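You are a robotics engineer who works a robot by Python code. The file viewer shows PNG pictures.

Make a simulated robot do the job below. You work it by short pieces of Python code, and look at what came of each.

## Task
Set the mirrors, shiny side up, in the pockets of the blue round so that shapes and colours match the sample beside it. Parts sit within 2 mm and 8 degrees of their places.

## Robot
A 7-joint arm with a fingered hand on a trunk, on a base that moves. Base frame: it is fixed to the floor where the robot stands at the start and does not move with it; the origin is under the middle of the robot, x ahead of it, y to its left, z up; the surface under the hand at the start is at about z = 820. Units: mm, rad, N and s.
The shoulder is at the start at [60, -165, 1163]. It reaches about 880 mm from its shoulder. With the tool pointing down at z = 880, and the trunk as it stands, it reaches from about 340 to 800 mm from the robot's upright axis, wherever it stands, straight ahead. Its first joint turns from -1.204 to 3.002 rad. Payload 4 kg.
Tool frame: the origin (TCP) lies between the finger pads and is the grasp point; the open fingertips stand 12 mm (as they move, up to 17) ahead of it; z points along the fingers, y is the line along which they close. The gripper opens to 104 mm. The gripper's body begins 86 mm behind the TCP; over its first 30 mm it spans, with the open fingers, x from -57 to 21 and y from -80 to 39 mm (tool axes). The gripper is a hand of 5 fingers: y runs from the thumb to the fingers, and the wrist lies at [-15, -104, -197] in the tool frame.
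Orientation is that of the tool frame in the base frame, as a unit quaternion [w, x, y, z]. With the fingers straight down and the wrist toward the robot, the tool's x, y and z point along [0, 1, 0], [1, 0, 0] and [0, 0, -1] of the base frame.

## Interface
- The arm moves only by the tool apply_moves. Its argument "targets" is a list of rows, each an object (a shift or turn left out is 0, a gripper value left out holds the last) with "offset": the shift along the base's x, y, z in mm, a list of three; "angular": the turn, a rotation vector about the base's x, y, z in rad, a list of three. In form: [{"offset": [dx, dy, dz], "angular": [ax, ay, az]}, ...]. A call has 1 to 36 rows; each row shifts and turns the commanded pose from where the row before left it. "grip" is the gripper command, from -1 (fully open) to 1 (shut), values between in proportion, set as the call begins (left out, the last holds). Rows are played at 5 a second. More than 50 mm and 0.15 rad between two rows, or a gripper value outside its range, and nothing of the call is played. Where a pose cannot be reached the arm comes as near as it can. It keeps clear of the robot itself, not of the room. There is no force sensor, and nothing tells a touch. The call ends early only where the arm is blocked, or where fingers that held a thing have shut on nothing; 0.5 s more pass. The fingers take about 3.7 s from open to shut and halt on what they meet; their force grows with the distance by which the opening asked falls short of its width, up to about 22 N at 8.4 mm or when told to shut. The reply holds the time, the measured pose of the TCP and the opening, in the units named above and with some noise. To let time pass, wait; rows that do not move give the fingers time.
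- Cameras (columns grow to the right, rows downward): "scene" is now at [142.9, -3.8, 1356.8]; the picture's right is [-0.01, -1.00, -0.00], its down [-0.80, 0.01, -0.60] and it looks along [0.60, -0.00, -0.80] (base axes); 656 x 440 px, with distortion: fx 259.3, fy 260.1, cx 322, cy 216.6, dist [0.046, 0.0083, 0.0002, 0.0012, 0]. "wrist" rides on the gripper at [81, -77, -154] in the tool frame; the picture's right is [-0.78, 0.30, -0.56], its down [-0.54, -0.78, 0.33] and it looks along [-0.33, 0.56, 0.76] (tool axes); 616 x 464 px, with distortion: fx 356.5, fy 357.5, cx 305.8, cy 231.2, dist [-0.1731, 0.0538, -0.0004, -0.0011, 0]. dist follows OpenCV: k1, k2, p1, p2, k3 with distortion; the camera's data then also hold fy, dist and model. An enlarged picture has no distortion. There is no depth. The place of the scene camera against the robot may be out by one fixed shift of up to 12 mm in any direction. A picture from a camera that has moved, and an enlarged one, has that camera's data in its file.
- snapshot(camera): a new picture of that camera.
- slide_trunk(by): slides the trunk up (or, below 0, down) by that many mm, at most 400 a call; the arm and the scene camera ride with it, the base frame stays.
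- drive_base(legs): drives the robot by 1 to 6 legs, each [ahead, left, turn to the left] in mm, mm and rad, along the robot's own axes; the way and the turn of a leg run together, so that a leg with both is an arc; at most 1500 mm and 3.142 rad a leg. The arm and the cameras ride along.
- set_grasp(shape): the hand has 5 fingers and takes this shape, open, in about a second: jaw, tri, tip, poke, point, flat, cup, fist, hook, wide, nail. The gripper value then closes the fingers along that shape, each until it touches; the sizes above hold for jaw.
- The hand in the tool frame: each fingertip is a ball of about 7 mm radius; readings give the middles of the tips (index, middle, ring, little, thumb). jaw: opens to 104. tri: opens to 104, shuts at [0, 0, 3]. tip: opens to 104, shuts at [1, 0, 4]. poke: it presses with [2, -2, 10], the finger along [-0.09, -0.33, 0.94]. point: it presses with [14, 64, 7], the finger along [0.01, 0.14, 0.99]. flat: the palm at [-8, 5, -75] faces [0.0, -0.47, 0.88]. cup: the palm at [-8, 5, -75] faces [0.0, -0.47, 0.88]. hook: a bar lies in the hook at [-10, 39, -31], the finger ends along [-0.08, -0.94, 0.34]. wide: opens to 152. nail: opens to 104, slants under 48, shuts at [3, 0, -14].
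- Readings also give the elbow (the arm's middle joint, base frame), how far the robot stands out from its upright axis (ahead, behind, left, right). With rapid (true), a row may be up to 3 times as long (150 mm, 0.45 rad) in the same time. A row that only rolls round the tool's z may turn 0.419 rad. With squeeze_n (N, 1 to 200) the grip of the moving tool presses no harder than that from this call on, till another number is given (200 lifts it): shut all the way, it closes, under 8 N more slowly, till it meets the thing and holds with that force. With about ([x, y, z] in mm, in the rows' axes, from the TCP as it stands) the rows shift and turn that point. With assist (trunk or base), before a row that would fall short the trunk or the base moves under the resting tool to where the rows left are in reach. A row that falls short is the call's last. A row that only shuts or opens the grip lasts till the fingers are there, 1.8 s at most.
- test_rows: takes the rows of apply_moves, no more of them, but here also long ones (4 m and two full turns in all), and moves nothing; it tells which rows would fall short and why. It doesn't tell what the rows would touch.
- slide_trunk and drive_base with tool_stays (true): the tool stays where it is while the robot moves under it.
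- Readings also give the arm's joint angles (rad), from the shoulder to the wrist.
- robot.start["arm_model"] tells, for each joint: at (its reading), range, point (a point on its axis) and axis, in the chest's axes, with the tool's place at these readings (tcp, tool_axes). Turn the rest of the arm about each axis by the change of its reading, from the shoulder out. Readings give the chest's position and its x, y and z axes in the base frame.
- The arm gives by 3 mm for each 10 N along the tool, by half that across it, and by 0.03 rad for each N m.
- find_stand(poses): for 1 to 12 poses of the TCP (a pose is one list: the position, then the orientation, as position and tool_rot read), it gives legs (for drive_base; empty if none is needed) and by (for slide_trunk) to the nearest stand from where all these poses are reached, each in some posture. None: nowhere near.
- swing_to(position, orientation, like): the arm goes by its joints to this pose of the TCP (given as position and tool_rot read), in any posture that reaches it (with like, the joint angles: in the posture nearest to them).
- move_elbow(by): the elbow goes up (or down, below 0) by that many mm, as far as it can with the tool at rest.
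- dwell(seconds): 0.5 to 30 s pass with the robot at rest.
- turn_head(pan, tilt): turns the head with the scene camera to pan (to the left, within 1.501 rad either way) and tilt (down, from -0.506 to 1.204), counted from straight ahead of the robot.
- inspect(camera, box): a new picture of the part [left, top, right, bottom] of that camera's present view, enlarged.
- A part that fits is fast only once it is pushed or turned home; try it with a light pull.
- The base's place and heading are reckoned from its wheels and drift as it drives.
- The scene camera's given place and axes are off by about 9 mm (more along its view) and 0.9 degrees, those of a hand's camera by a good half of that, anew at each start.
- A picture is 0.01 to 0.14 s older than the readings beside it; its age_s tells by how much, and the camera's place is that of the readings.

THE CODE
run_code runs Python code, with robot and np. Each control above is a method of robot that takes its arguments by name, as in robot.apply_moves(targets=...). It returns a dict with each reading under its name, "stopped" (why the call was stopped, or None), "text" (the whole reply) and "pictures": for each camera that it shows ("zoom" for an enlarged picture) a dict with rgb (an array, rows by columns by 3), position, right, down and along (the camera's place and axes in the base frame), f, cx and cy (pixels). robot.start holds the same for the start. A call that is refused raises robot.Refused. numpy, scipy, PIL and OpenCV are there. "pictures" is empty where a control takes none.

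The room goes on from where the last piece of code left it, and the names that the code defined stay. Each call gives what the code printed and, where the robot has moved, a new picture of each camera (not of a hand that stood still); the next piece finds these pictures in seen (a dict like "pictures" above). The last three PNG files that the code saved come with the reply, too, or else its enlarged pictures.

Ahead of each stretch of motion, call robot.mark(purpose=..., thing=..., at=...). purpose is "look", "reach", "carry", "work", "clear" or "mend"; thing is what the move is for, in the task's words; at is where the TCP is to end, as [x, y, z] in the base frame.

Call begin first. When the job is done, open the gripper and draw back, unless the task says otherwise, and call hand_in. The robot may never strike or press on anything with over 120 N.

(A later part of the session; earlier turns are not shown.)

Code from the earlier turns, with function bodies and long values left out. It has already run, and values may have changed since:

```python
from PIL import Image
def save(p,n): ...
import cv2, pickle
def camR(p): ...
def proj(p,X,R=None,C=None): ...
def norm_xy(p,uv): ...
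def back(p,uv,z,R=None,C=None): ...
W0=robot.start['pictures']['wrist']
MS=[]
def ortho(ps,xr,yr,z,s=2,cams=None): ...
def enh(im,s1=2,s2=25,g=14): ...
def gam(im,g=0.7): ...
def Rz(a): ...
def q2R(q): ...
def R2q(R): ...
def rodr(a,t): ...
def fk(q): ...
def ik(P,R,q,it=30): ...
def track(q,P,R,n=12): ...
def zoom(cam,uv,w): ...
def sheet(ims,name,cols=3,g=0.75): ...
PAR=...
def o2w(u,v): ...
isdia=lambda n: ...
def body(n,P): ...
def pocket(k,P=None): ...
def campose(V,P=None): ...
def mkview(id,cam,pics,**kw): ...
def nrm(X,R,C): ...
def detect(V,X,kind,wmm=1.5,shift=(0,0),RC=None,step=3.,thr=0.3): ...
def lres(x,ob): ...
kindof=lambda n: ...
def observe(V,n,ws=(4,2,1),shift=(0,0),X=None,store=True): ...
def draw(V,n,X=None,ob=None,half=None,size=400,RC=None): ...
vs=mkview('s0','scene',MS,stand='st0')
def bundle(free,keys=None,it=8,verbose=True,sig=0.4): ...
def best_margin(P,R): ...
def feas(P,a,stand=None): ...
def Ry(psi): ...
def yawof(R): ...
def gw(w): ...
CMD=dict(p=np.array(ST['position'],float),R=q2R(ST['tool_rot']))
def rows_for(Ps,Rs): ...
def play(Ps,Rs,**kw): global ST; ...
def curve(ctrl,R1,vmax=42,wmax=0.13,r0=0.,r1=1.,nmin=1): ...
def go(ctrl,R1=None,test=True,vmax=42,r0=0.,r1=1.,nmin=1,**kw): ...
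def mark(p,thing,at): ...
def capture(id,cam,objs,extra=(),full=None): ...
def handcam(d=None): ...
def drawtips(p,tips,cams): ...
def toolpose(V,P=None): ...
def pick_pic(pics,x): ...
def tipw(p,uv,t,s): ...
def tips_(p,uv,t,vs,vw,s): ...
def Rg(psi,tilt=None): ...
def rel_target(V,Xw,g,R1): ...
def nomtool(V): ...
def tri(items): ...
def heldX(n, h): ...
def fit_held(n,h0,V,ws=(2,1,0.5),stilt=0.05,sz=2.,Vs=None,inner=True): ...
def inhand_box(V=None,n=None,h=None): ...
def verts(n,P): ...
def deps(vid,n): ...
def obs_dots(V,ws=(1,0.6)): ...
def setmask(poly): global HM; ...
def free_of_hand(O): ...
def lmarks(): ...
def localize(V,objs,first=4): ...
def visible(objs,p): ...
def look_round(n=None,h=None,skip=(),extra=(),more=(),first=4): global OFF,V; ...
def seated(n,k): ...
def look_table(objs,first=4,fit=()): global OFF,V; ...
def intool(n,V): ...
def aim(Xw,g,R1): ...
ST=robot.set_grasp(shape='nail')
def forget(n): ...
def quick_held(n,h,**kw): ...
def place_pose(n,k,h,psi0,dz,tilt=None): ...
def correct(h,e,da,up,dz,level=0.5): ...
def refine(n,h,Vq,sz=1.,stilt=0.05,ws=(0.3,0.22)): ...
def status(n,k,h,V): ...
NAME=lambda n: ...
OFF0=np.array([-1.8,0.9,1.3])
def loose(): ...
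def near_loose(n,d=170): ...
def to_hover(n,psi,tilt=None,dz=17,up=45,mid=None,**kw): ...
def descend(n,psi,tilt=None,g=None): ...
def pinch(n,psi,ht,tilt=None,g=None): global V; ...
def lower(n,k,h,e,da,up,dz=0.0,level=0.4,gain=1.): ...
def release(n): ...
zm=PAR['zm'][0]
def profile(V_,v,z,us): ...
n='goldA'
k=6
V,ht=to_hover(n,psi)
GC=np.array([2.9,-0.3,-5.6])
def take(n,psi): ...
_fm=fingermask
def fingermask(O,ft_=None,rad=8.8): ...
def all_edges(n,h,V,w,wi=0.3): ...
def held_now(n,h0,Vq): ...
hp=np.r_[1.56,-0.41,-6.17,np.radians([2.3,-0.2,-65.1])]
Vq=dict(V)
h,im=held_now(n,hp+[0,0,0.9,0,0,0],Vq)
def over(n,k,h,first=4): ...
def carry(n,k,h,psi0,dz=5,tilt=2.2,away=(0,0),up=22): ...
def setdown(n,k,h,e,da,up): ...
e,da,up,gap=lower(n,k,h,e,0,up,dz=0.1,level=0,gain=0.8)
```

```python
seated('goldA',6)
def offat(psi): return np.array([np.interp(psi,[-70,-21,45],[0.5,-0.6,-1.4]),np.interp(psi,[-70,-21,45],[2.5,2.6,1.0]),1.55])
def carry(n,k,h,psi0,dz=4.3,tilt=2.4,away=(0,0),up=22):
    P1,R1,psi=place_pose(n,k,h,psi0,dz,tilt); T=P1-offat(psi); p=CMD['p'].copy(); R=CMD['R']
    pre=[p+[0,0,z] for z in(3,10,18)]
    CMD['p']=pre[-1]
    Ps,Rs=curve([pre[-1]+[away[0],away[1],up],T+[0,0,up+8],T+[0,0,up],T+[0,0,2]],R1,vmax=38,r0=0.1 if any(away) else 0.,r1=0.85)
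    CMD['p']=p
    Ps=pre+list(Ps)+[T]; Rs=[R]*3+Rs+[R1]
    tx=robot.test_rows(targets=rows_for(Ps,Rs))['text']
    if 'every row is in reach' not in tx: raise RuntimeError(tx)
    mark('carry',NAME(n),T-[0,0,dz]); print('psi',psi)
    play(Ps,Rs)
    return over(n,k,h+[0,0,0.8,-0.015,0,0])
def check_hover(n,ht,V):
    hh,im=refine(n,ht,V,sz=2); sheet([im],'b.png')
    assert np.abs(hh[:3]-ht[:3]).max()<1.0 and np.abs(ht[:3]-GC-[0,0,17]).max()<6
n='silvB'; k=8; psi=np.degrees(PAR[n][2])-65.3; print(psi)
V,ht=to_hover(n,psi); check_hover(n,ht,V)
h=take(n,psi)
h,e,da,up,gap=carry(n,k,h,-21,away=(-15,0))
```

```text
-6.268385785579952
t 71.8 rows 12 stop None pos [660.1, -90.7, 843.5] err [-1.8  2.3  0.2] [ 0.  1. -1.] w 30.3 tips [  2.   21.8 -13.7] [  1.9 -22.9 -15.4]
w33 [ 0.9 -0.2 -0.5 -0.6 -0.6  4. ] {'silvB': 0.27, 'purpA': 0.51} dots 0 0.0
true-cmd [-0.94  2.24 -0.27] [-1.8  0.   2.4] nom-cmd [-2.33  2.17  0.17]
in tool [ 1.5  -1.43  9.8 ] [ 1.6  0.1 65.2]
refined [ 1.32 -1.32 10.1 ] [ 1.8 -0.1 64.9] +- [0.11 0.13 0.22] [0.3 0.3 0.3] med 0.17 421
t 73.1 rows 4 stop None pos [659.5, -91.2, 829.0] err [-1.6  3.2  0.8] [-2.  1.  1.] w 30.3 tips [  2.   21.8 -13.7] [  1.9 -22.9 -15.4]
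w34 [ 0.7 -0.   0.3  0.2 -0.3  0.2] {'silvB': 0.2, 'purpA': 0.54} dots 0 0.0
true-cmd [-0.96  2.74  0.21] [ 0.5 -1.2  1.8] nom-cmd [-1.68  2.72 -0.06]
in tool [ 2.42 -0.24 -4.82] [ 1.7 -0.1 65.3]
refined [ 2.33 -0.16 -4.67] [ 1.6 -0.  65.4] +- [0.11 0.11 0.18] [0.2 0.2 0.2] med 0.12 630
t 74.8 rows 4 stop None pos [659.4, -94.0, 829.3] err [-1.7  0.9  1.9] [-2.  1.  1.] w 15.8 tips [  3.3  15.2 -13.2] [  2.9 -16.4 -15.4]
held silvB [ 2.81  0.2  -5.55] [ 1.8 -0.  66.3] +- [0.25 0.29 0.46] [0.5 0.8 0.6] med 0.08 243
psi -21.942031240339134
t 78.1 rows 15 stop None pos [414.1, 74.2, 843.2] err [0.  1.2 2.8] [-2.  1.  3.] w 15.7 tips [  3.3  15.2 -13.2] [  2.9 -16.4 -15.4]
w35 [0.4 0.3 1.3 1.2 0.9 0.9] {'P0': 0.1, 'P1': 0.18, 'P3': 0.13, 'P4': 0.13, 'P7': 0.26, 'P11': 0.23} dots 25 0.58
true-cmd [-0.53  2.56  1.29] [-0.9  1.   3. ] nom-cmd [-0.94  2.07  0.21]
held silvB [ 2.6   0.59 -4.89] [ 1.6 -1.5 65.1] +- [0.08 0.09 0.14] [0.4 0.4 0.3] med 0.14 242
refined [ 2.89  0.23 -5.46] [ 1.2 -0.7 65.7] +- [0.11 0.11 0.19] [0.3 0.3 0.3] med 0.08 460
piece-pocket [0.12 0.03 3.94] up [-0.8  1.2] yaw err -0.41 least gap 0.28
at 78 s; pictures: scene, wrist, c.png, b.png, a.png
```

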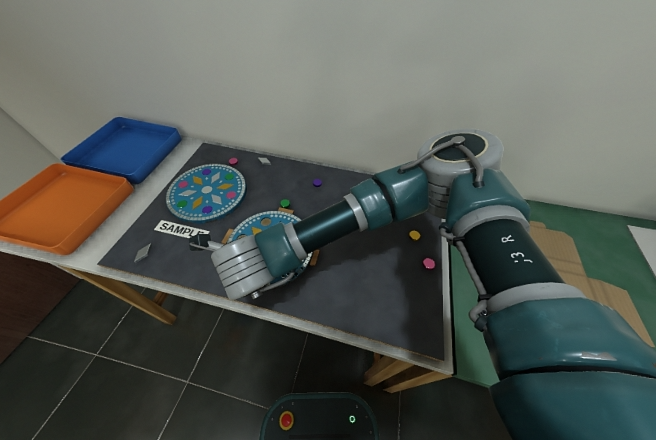

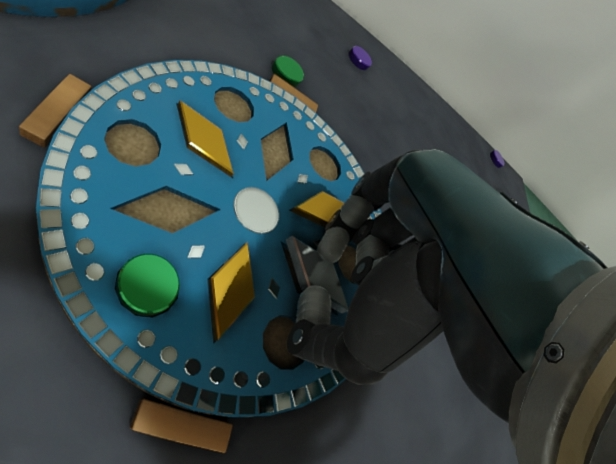

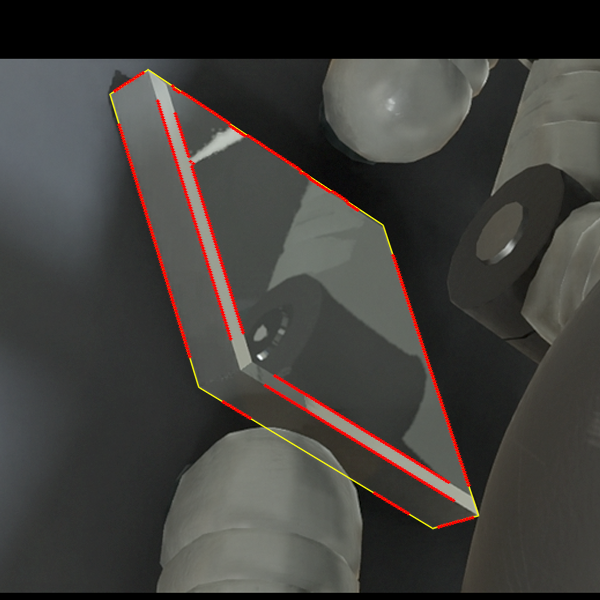

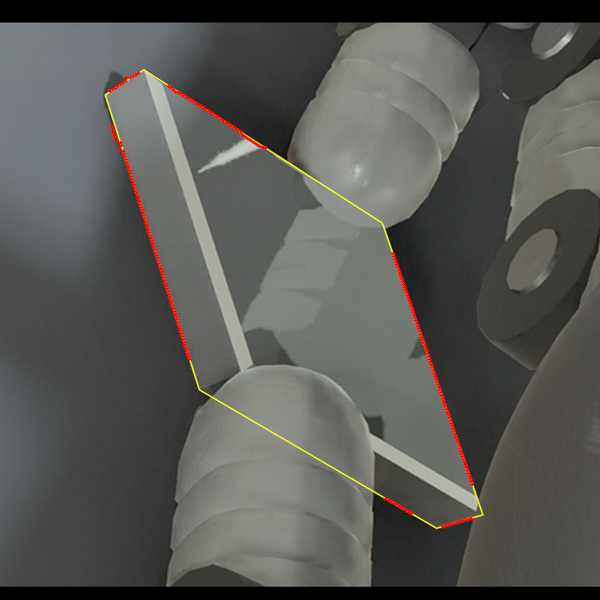

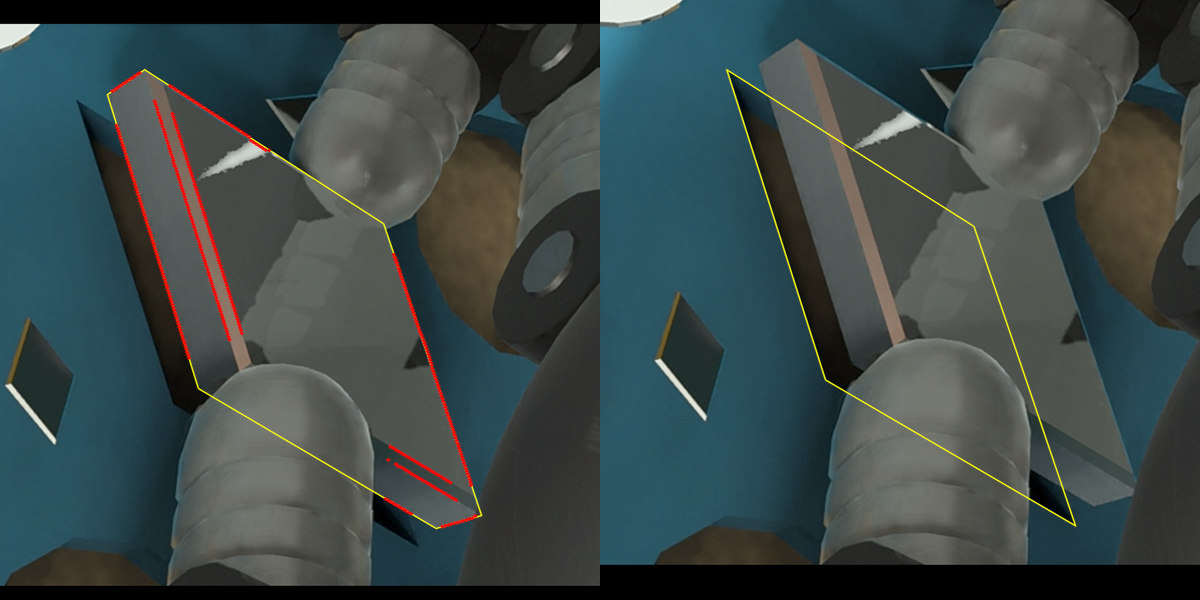

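```python
e,da,up,gap=setdown(n,k,h,e,da,np.array([0,0,1.]))
```

```text
t 79.0 rows 4 stop None pos [413.9, 77.3, 839.0] err [-0.1  4.4  2.2] [-2.  1. -4.] w 15.7 tips [  3.3  15.2 -13.2] [  2.9 -16.4 -15.4]
w36 [ 0.9  0.3 -0.5  1.2  0.3 -0.5] {'P0': 0.12, 'P1': 0.23, 'P3': 0.13, 'P4': 0.13, 'P7': 0.29, 'P11': 0.21} dots 25 0.57
true-cmd [-0.66  2.53  1.16] [-1.1  1.7 -3.7] nom-cmd [-1.42  2.06  1.82]
refined [ 2.95  0.22 -5.61] [ 1.4 -0.5 66. ] +- [0.12 0.12 0.2 ] [0.3 0.3 0.3] med 0.08 453
piece-pocket [-0.11 -0.04  0.28] up [-0.8  1.2] yaw err -0.38 least gap 0.30
t 80.2 rows 1 stop None pos [414.0, 77.4, 839.2] err [0.  4.5 2.4] [-2.  1. -4.] w 28.5 tips [  2.7  20.3 -13.2] [  2.2 -24.2 -15.4]
at 80 s; pictures: scene, wrist, a.png, b.png
```

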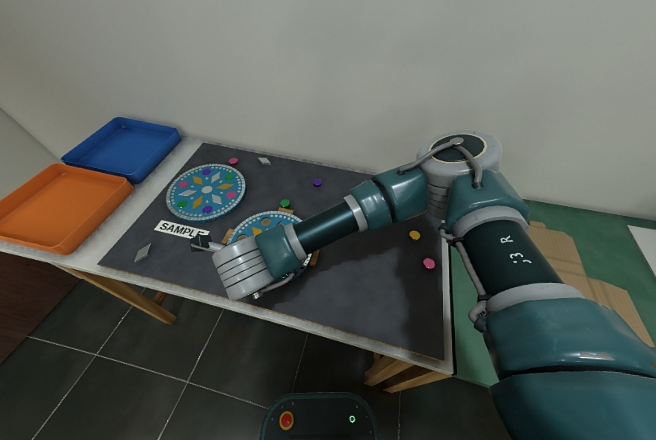

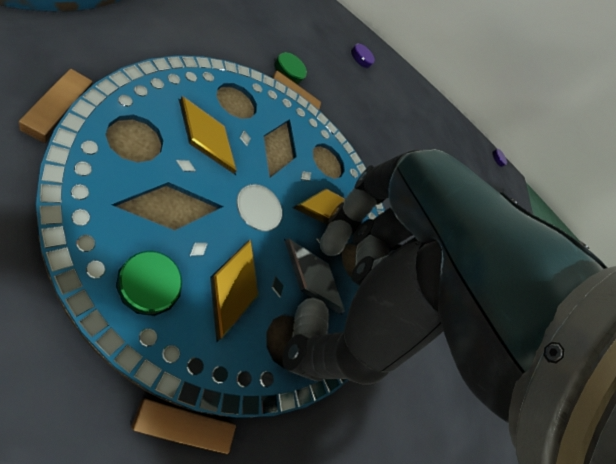

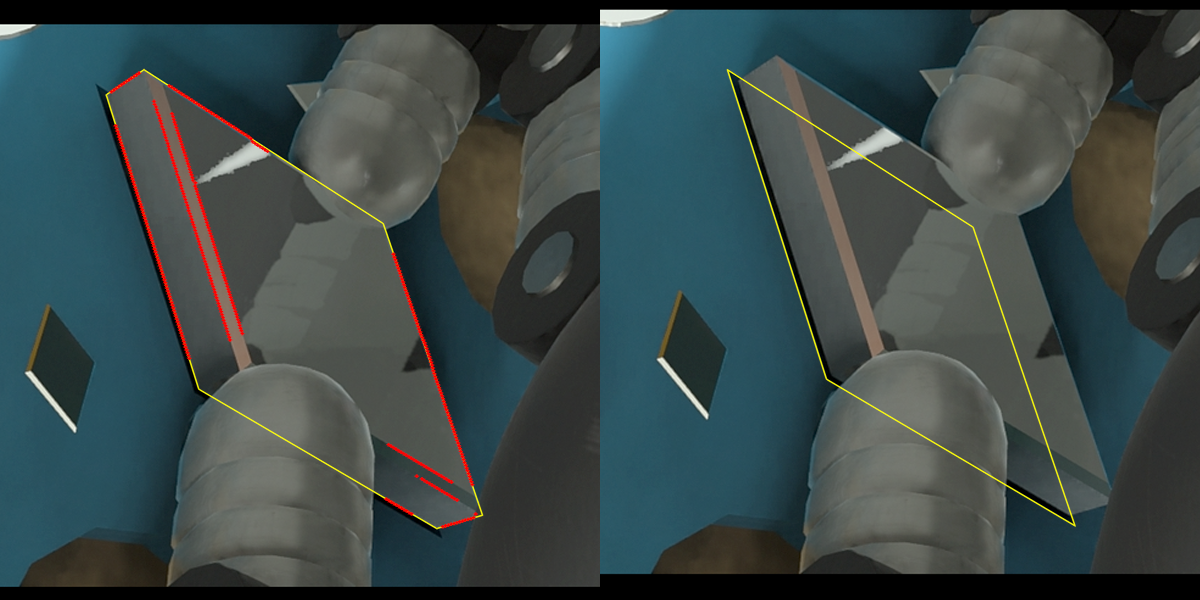

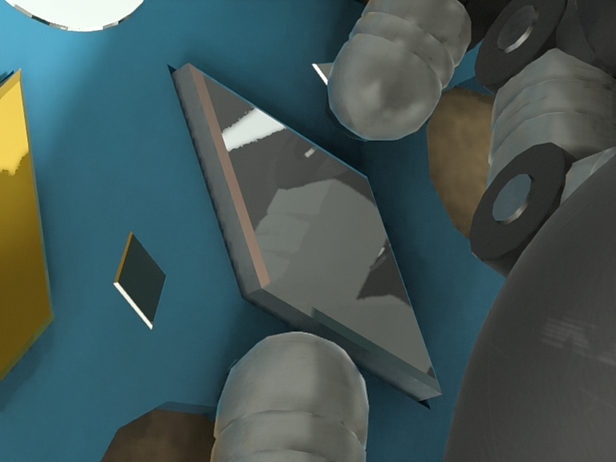

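```python
seated('silvB',8)
def clearance(c,psi,polys,open_=33):
    R=Ry(psi)[:2,:2]; o=open_/2+7.5; out=[]
    for seg,r in(([(0,-o+4),(-1,-o-6)],6.5),([(-1,-o-6),(-5,-o-20)],8.5),([(0,o-4),(0,o+4)],6.5)):
        pts=c+np.linspace(*seg,10)@R.T
        out.append(min(-cv2.pointPolygonTest(P.astype(np.float32),(float(p[0]),float(p[1])),True) for p in pts for P in polys)-r)
    return out
dias=[verts('P%d'%k,PAR)[:,:2] for k in range(0,12,2)]
A=list(range(-90,81,10)); print(A)
for k in(9,7,11,1,3): print(k,[int(round(min(clearance(pocket(k)[0][:2],a,dias)))) for a in A])
cs=[campose(vs)]*len(MS)
o=ortho(MS,(500,790),(20,430),zm+7,4,cs)
o2=ortho(MS,(500,790),(20,430),zm+15,4,cs)
Image.fromarray(gam(o)).save('a.png')
```

```text
[-90, -80, -70, -60, -50, -40, -30, -20, -10, 0, 10, 20, 30, 40, 50, 60, 70, 80]
9 [-14, -17, -18, -16, -14, -11, -8, -2, 2, -2, -4, -6, -8, -8, -5, -1, 4, 3]
7 [-8, -2, 2, -2, -4, -6, -8, -8, -5, -1, 4, 3, -1, -6, -8, -8, -6, -4]
11 [-19, -16, -11, -4, 1, -7, -14, -17, -18, -16, -14, -11, -8, -2, 2, -2, -4, -6]
1 [-1, -2, -8, -10, -13, -16, -19, -16, -11, -4, 1, -7, -14, -17, -18, -16, -14, -11]
3 [-1, -6, -8, -8, -6, -4, -1, -2, -8, -10, -13, -16, -19, -16, -11, -4, 1, -7]
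at 80 s; pictures: a.png
```

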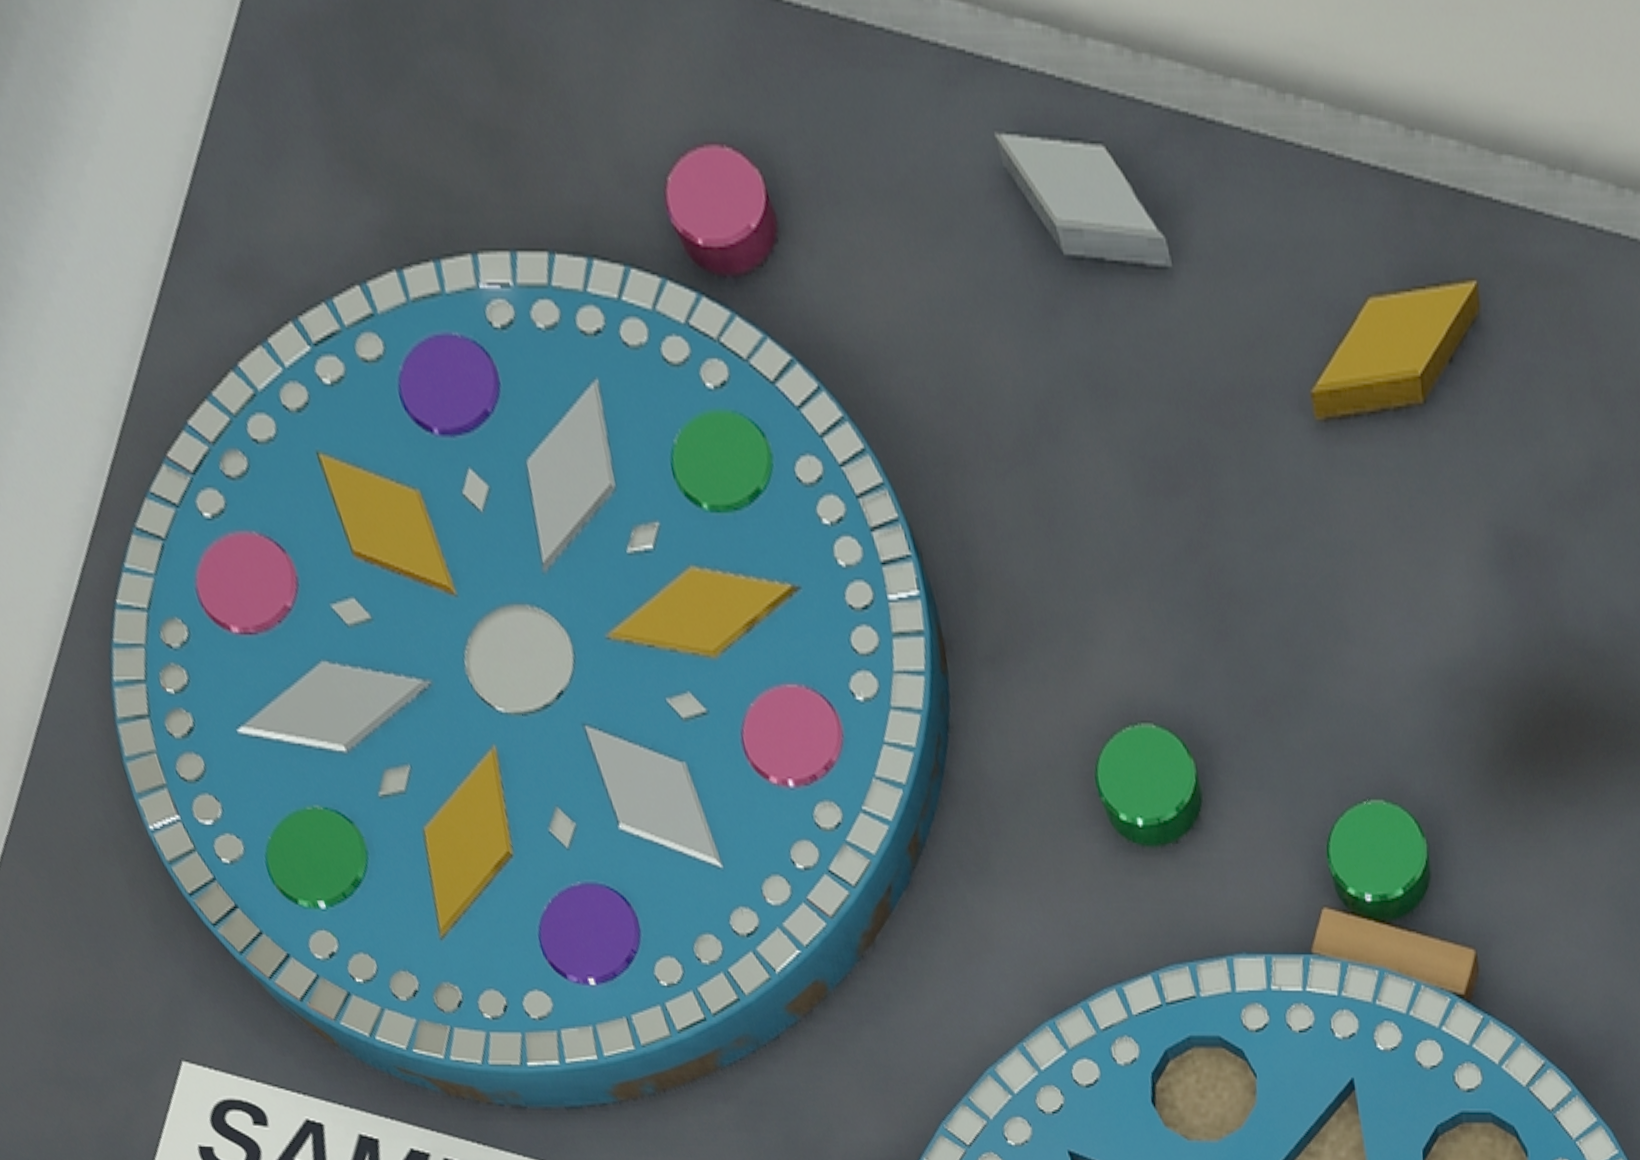

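```python
OFF0=np.array([-0.8,2.0,0.8])
n='pinkB'; k=9; psi=-12
V,ht=to_hover(n,psi); check_hover(n,ht,V)
```

```text
t 82.8 rows 11 stop None pos [402.4, -252.4, 846.4] err [0.4 1.5 2.6] [-3. -0.  4.] w 35.6 tips [  1.8  24.8 -14.4] [  1.1 -25.  -15.7]
w37 [ 1.8 -1.   0.2  1.1 -2.4 -2.2] {'pinkB': 0.87, 'yellow': 1.21} dots 0 0.0
true-cmd [0.93 2.19 1.15] [-1.   1.2  3.2] nom-cmd [-0.96  3.22  0.9 ]
in tool [ 2.38 -2.42 11.7 ] [ 1.5  0.1 11.8]
refined [ 2.31 -2.5  11.48] [ 1.5  0.2 11.8] +- [0.12 0.13 0.23] [0.2 0.2 0.1] med 0.19 325
at 83 s; pictures: scene, wrist, a.png, b.png
```

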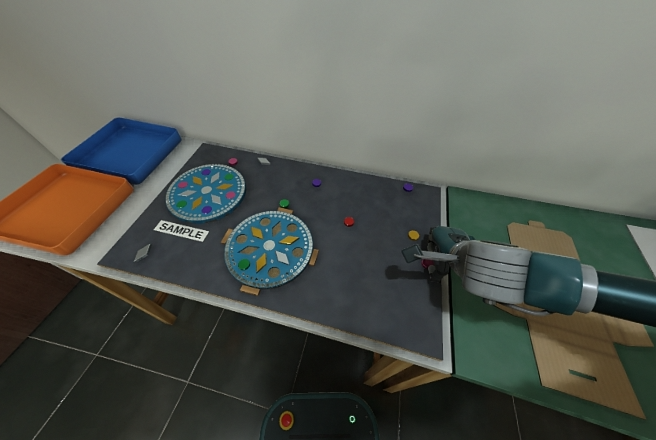

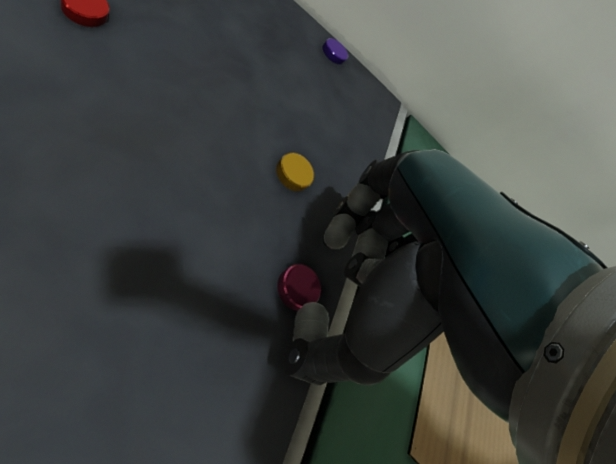

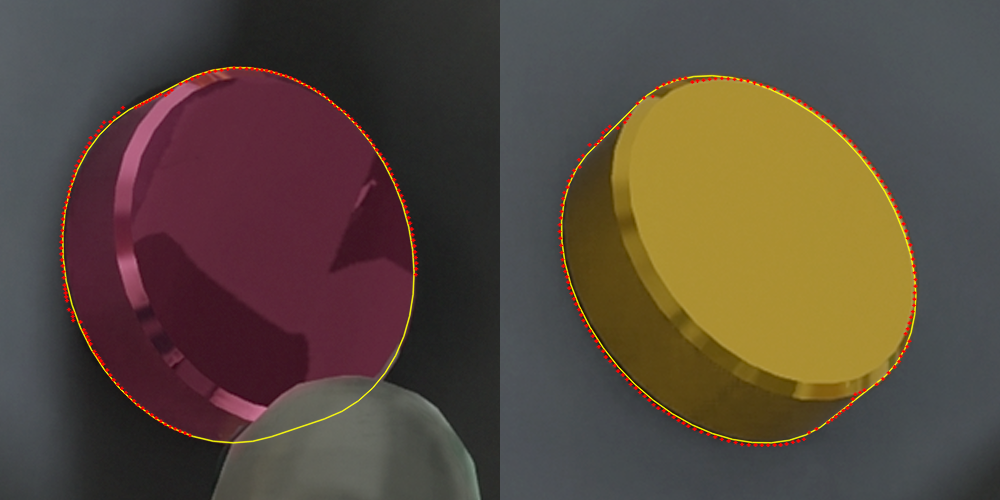

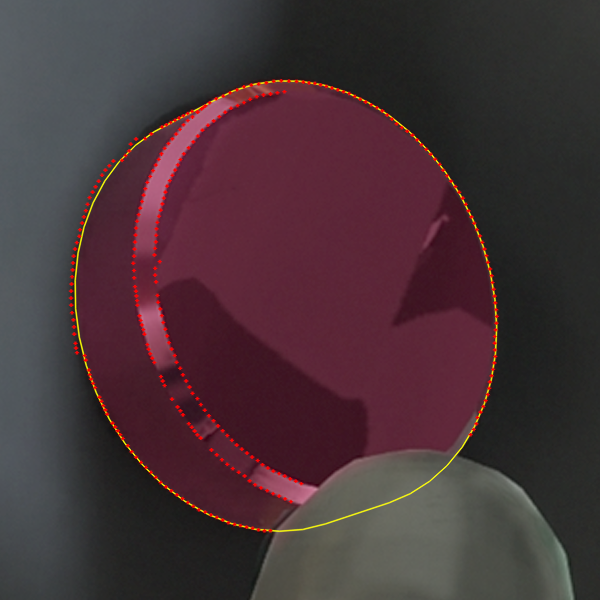

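```python
GC=np.array([2.8,-0.3,-5.3])
h=take(n,psi)
h,e,da,up,gap=carry(n,k,h,-10)
```

```text
t 83.9 rows 4 stop None pos [399.8, -252.8, 829.7] err [-0.5  1.1  2.7] [-4.  1.  6.] w 35.6 tips [  1.8  24.8 -14.4] [  1.1 -25.  -15.7]
w38 [ 0.9 -0.9 -1.4  1.1 -1.2 -1.7] {'pinkB': 0.32, 'yellow': 1.23} dots 0 0.0
true-cmd [0.88 1.22 0.86] [-2.7  0.3  3.8] nom-cmd [-0.05  2.09  2.22]
in tool [ 3.75 -0.44 -5.3 ] [ 1.7  0.1 12. ]
refined [ 3.66 -0.35 -5.19] [ 1.6  0.2 12. ] +- [0.1  0.11 0.17] [0.2 0.2 0.1] med 0.2 409
t 85.2 rows 4 stop None pos [400.4, -250.3, 829.3] err [0.1 2.7 2.3] [-4.  1.  6.] w 19.2 tips [  3.1  16.5 -13.6] [  1.8 -18.6 -15.5]
held pinkB [ 3.06 -0.56 -5.16] [ 1.   0.5 12. ] +- [0.19 0.2  0.32] [0.5 0.6 0.6] med 0.32 131
psi -10
t 88.5 rows 15 stop None pos [428.7, 40.1, 842.5] err [-1.5  1.9  1.7] [-0.  4. -2.] w 18.3 tips [  3.5  16.2 -12.8] [  3.7 -17.9 -15.8]
w39 [ 1.1 -0.6  0.6 -0.1 -0.2  0.5] {'P0': 0.1, 'P1': 0.23, 'P3': 0.12, 'P4': 0.06, 'P7': 0.14, 'P11': 0.25} dots 27 0.57
true-cmd [-1.25  1.81  0.92] [ 0.3  4.3 -0.7] nom-cmd [-2.39  2.34  0.34]
held pinkB [ 3.37  0.15 -4.35] [ 1.4  1.1 12. ] +- [0.08 0.1  0.13] [0.4 0.3 0.6] med 0.17 126
refined [ 3.25  0.27 -4.15] [ 1.4  0.7 12. ] +- [0.1  0.12 0.18] [0.3 0.2 0.1] med 0.19 243
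piece-pocket [ 0.39 -0.49  2.69] up [-0.9 -0.5] yaw err - least gap -0.08
at 89 s; pictures: scene, wrist, c.png, b.png, a.png
```

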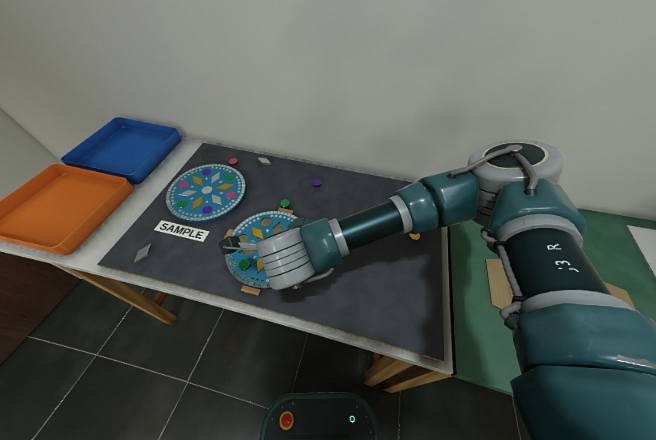

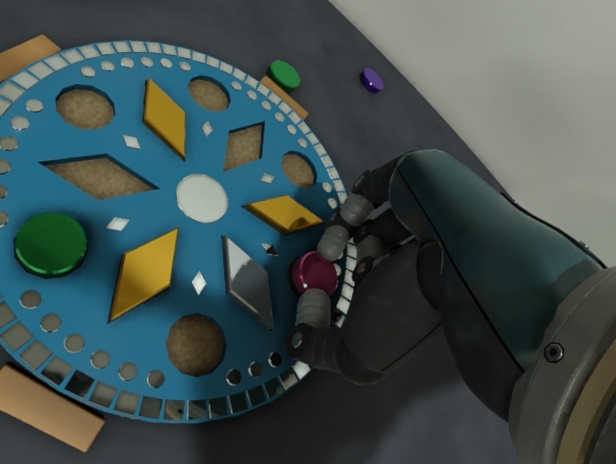

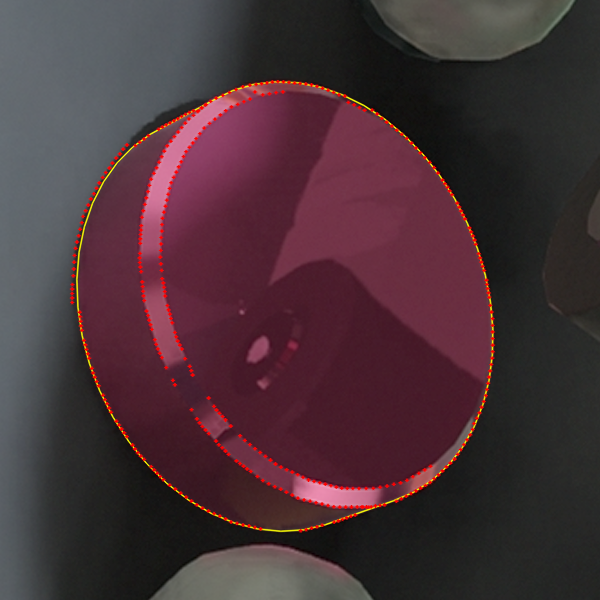

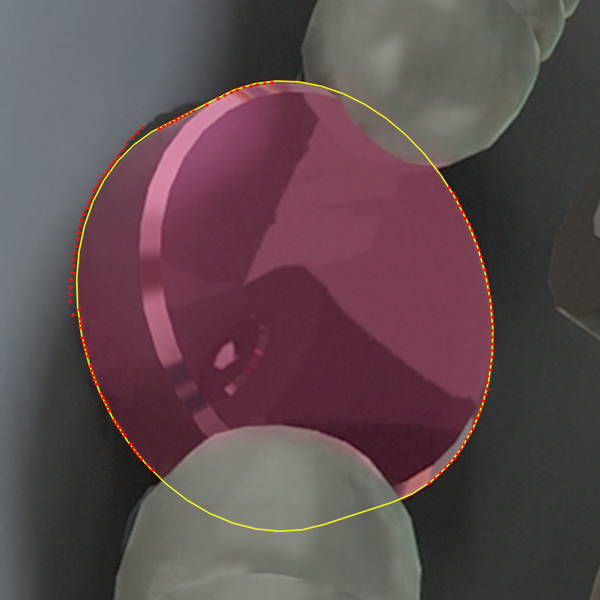

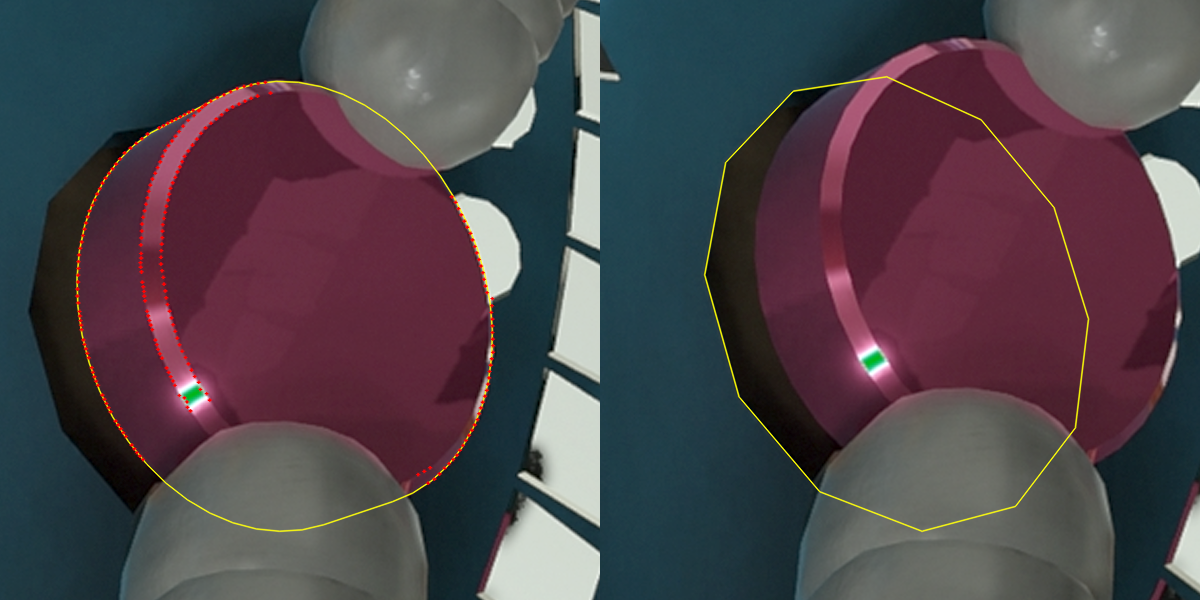

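```python
UP=np.array([0,0,1.])
e,da,up,gap=setdown(n,k,h,e+[0,0,0.4],da,UP)
```

```text
t 89.4 rows 4 stop None pos [428.9, 40.8, 839.3] err [-1.   2.2  1.2] [ 1.  2. -2.] w 18.3 tips [  3.5  16.2 -12.8] [  3.7 -17.9 -15.8]
w40 [ 0.7 -0.8  0.1  1.1 -0.5 -0.1] {'P0': 0.12, 'P1': 0.2, 'P3': 0.12, 'P4': 0.06, 'P7': 0.09, 'P11': 0.22} dots 27 0.55
true-cmd [-1.03  2.74  1.57] [ 1.1  4.  -0.5] nom-cmd [-1.84  3.34  1.57]
refined [ 3.32  0.23 -4.28] [ 1.1  0.7 12. ] +- [0.11 0.13 0.2 ] [0.2 0.2 0.1] med 0.18 243
piece-pocket [0.22 0.93 0.65] up [-0.9 -0.5] yaw err - least gap -0.39
t 90.0 rows 2 stop None pos [429.5, 39.6, 840.9] err [-0.2  1.7  3.3] [ 1.  2. -2.] w 18.3 tips [  3.5  16.2 -12.8] [  3.7 -17.9 -15.8]
w41 [ 0.8  0.1 -1.  -0.4 -1.4  0.4] {'P0': 0.14, 'P1': 0.19, 'P3': 0.15, 'P4': 0.06, 'P7': 0.11, 'P11': 0.28} dots 27 0.55
true-cmd [-0.87  2.23  1.57] [ 1.2  4.  -1. ] nom-cmd [-1.88  2.16  2.41]
refined [ 3.24  0.33 -4.14] [ 1.1  0.6 12. ] +- [0.11 0.12 0.19] [0.2 0.2 0.1] med 0.16 243
piece-pocket [ 0.21 -0.32  0.19] up [-0.9 -0.6] yaw err - least gap 0.16
t 91.5 rows 1 stop None pos [429.5, 39.6, 841.0] err [-0.2  1.7  3.4] [ 1.  2. -2.] w 31.9 tips [  2.2  23.  -14. ] [  1.1 -23.9 -14.7]
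at 92 s; pictures: scene, wrist, a.png, b.png
```

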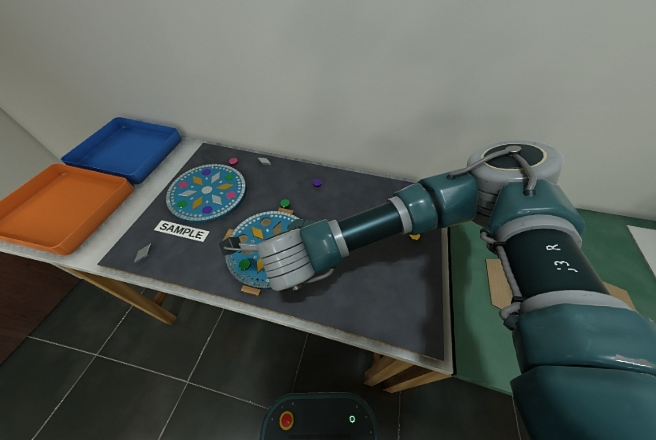

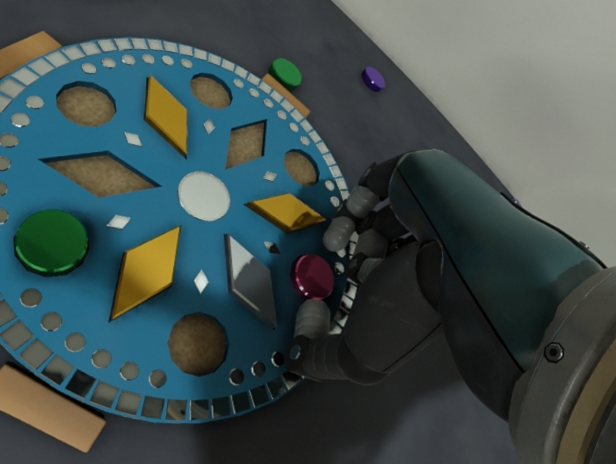

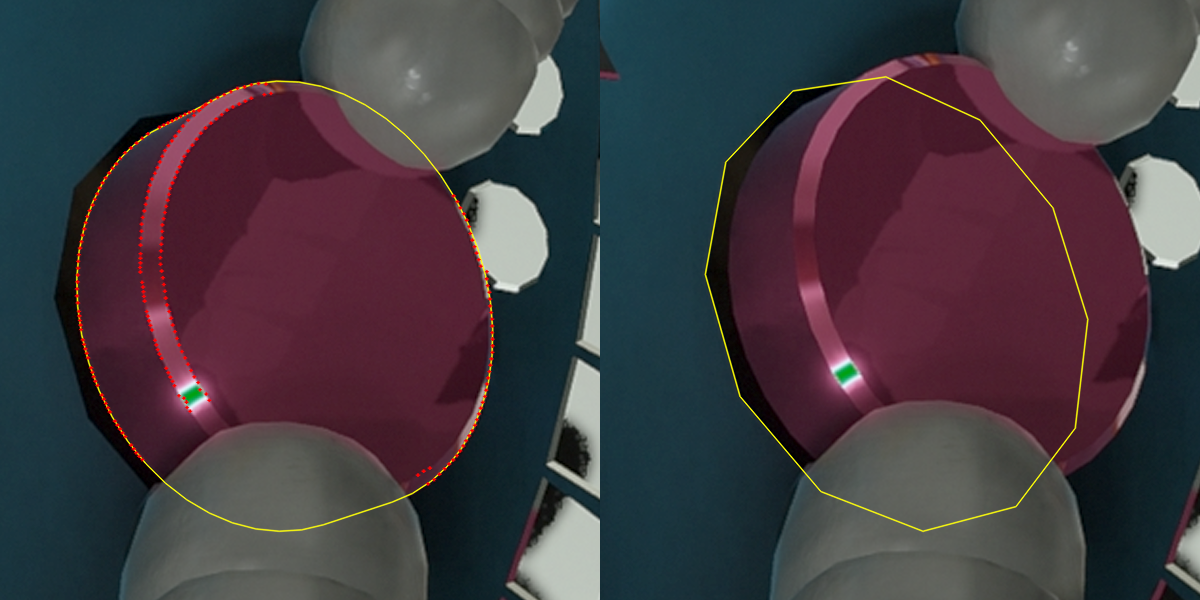

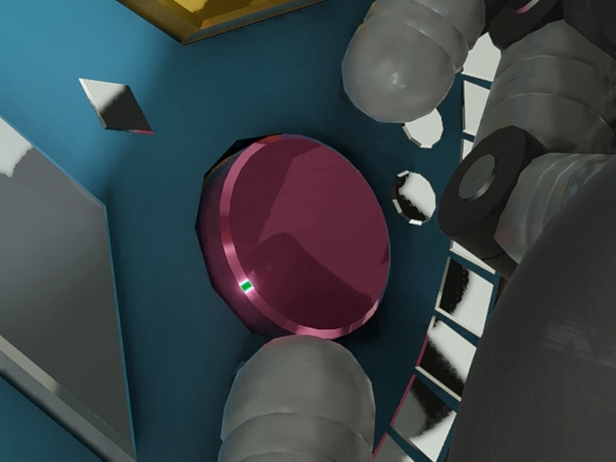

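```python
seated('pinkB',9)
n='purpB'; k=7; psi=-52
V,ht=to_hover(n,psi,r1=0.8); check_hover(n,ht,V)
h=take(n,psi)
h,e,da,up,gap=carry(n,k,h,14,away=(-25,7))
```

```text
t 94.4 rows 12 stop None pos [625.6, -249.7, 844.3] err [-1.3  2.4  0.2] [-3. -2.  3.] w 35.6 tips [  1.8  25.  -13.8] [  0.9 -25.  -15.6]
w42 [-0.5  2.8 -2.   1.2  0.  -0.1] {'purpB': 1.91} dots 0 0.0
true-cmd [-1.84  3.72 -3.63] [-2.2 -0.5  1.9] nom-cmd [-1.34  1.24 -0.78]
in tool [2.56 1.33 7.32] [ 1.7  0.1 51.9]
refined [2.67 0.81 6.6 ] [ 3.1 -1.  51.9] +- [0.26 0.36 0.55] [0.4 0.3 0.1] med 1.17 76
t 95.3 rows 3 stop None pos [626.4, -253.6, 831.5] err [-1.5  0.2 -0.3] [-5. -3.  5.] w 35.6 tips [  1.8  25.  -13.8] [  0.9 -25.  -15.6]
w43 [-0.7  2.2  0.   0.6  0.2 -0.2] {'purpB': 1.59} dots 0 0.0
true-cmd [-2.58  3.19 -2.06] [-3.9 -0.9  4.4] nom-cmd [-1.79  1.09 -0.82]
in tool [ 3.7  -0.29 -3.43] [ 1.7  0.  51.9]
refined [ 3.24  0.26 -2.81] [ 0.7 -0.8 51.9] +- [0.23 0.32 0.42] [0.5 0.3 0.1] med 1.45 63
t 96.6 rows 4 stop None pos [627.4, -251.1, 832.1] err [-1.2  2.2  2.2] [-5. -3.  5.] w 18.9 tips [  2.7  16.1 -13.2] [  1.8 -19.2 -14.7]
held purpB [ 0.73 -0.58 -3.58] [ 1.6  0.5 51.8] +- [0.16 0.17 0.28] [0.4 0.5 0.6] med 0.2 128
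Traceback (most recent call last):
  File "code64", line 5, in <module>
    h=take(n,psi)
  File "code54", line 9, in take
    assert np.abs(h[:3]-GC).max()<2 and np.abs(h[3:5]-[0.028,0]).max()<0.07 and ST['width']>13
           ^^^^^^^^^^^^^^^^^^^^^^^^^^^^^^^^^^^^^^^^^^^^^^^^^^^^^^^^^^^^^^^^^^^^^^^^^^^^^^^^^^^
AssertionError
at 97 s; pictures: scene, wrist, a.png, c.png, b.png
```

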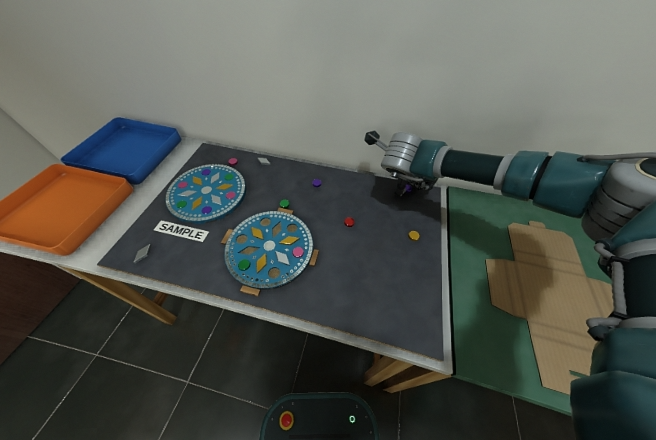

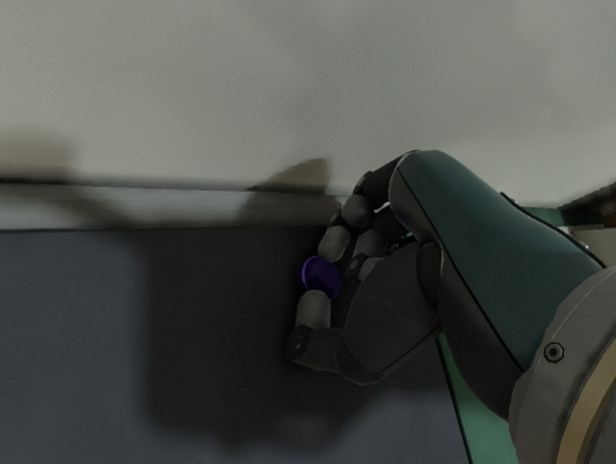

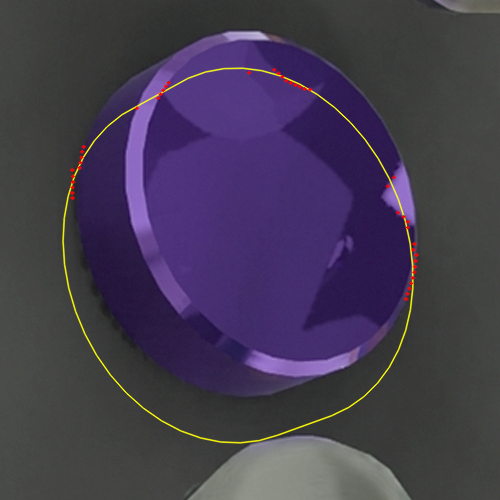

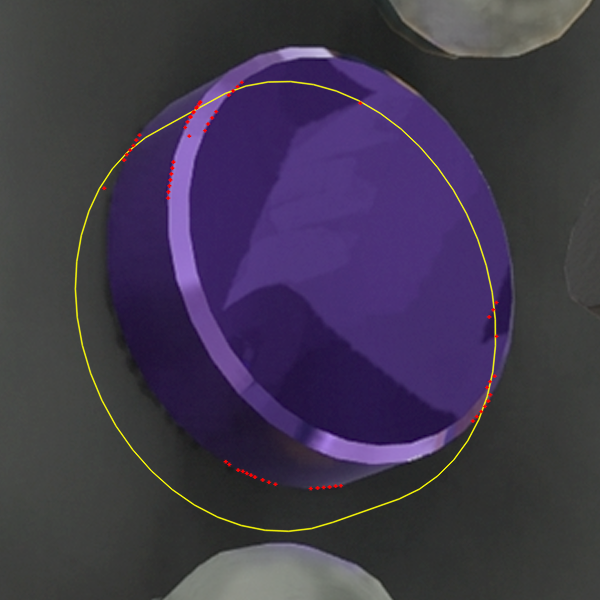

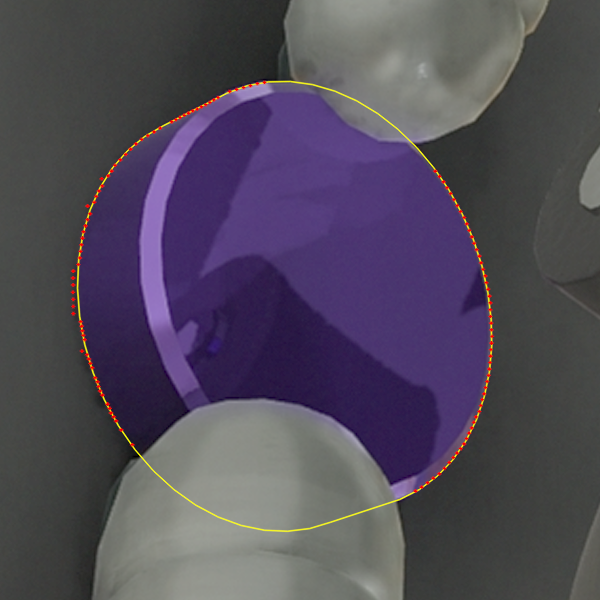

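```python
h=np.r_[0.73,-0.58,-3.58,np.radians([1.6,0.2,51.8])]
Vq=dict(V); Vq['pics']=[zoom('wrist',(315,275),125)]; Vq['st']=ST
h,im=refine(n,h,Vq)
T=CMD['p']+CMD['R']@(h[:3]-GC)
mark('mend',NAME(n),T)
r=play([CMD['p'],CMD['p'],T,T],[CMD['R']]*4,grip=gw(31))
ht,im=quick_held(n,np.r_[GC,h[3:]],sz=0.7); Vq['pics']=[zoom('wrist',(315,275),125)]; Vq['st']=ST; ht,im=refine(n,ht,Vq)
sheet([im],'c.png'); assert np.abs(ht[:3]-GC).max()<2.2
T=CMD['p']+CMD['R']@(ht[:3]-GC)
r=play([T]*4,[CMD['R']]*4,grip=1,squeeze_n=5)
h,im=quick_held(n,np.r_[GC,h[3:]],sz=0.7); sheet([im],'b.png')
```

```text
refined [ 0.51 -0.35 -3.2 ] [ 1.4  0.  51.8] +- [0.11 0.12 0.19] [0.2 0.2 0.1] med 0.18 248
t 98.3 rows 4 stop None pos [624.3, -252.2, 828.7] err [-2.5  2.5  0.9] [-5. -3.  5.] w 30.8 tips [  1.8  23.  -13.3] [  2.5 -23.  -15.7]
held purpB [ 3.09  0.21 -5.46] [ 0.2 -1.3 51.7] +- [0.15 0.17 0.26] [0.5 0.5 0.6] med 0.38 175
refined [ 2.84  0.51 -5.16] [ 1.6 -0.  51.7] +- [0.1  0.11 0.18] [0.2 0.2 0.1] med 0.16 372
t 100.0 rows 4 stop None pos [626.2, -252.9, 828.7] err [-1.2  2.4  1. ] [-5. -3.  5.] w 18.5 tips [  3.   15.6 -12.7] [  4.  -19.3 -14.3]
held purpB [ 3.21  0.06 -5.39] [ 0.1 -1.4 51.8] +- [0.14 0.16 0.24] [0.6 0.4 0.6] med 0.26 123
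at 100 s; pictures: scene, wrist, c.png, b.png
```

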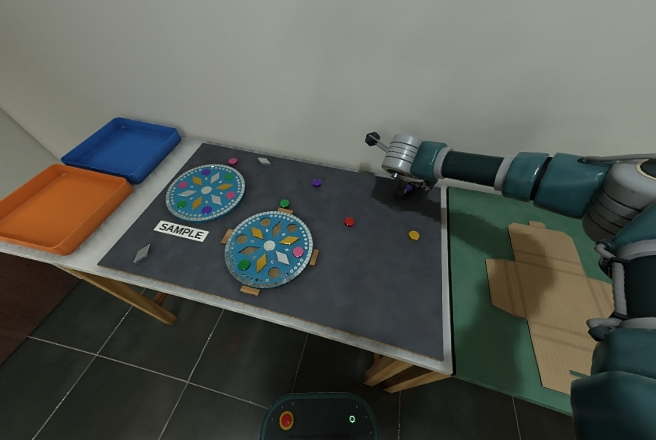

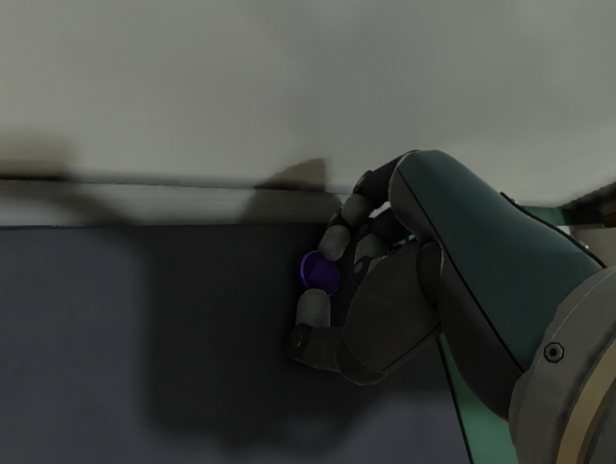

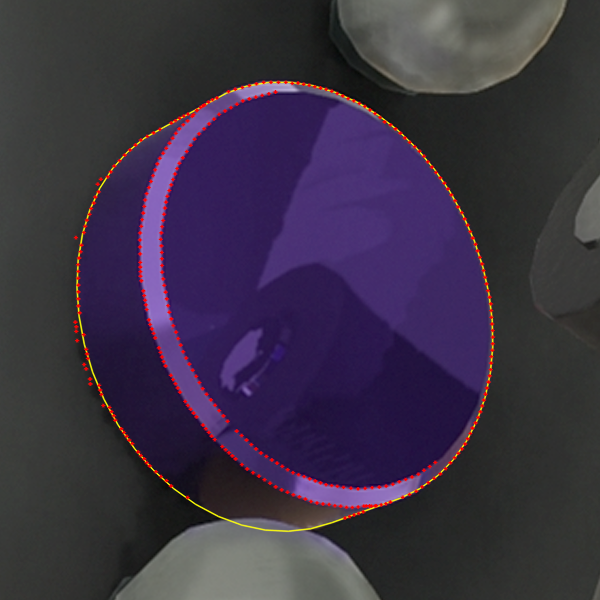

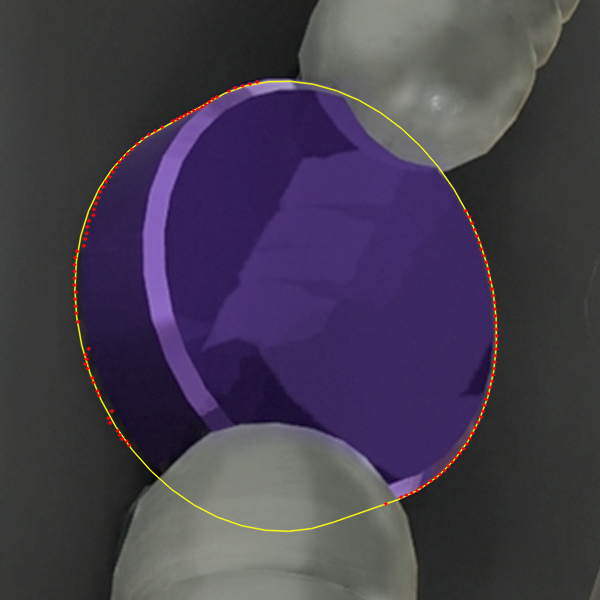

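```python
h[3:5]=[0.028,0]
def offat(psi): return np.array([np.interp(psi,[-70,-21,-10,45],[0.3,-0.6,-1.0,-1.4]),np.interp(psi,[-70,-21,45],[2.5,2.6,1.0]),1.45])
h,e,da,up,gap=carry(n,k,h,14,away=(-25,7))
```

```text
psi 14
t 104.3 rows 19 stop None pos [381.2, 91.0, 843.0] err [-1.2  2.2  2.4] [-2. -1.  1.] w 18.5 tips [  3.   15.6 -12.7] [  4.  -19.3 -14.3]
w44 [ 0.1 -1.1 -0.2  1.3 -0.7  1.1] {'P1': 0.26, 'P3': 0.28, 'P4': 0.21} dots 21 0.45
true-cmd [-1.01  1.33  1.59] [-1.4 -1.8  2.2] nom-cmd [-1.3   2.09  1.8 ]
held purpB [ 2.9   0.54 -4.73] [ 0.4 -0.5 51.8] +- [0.08 0.09 0.13] [0.5 0.4 0.6] med 0.2 126
refined [ 3.13  0.29 -5.13] [ 0.6 -0.2 51.8] +- [0.1  0.11 0.17] [0.2 0.2 0.1] med 0.15 249
piece-pocket [ 0.4  -0.43  4.19] up [-1.9 -0.1] yaw err - least gap -0.04
at 104 s; pictures: scene, wrist, a.png
```

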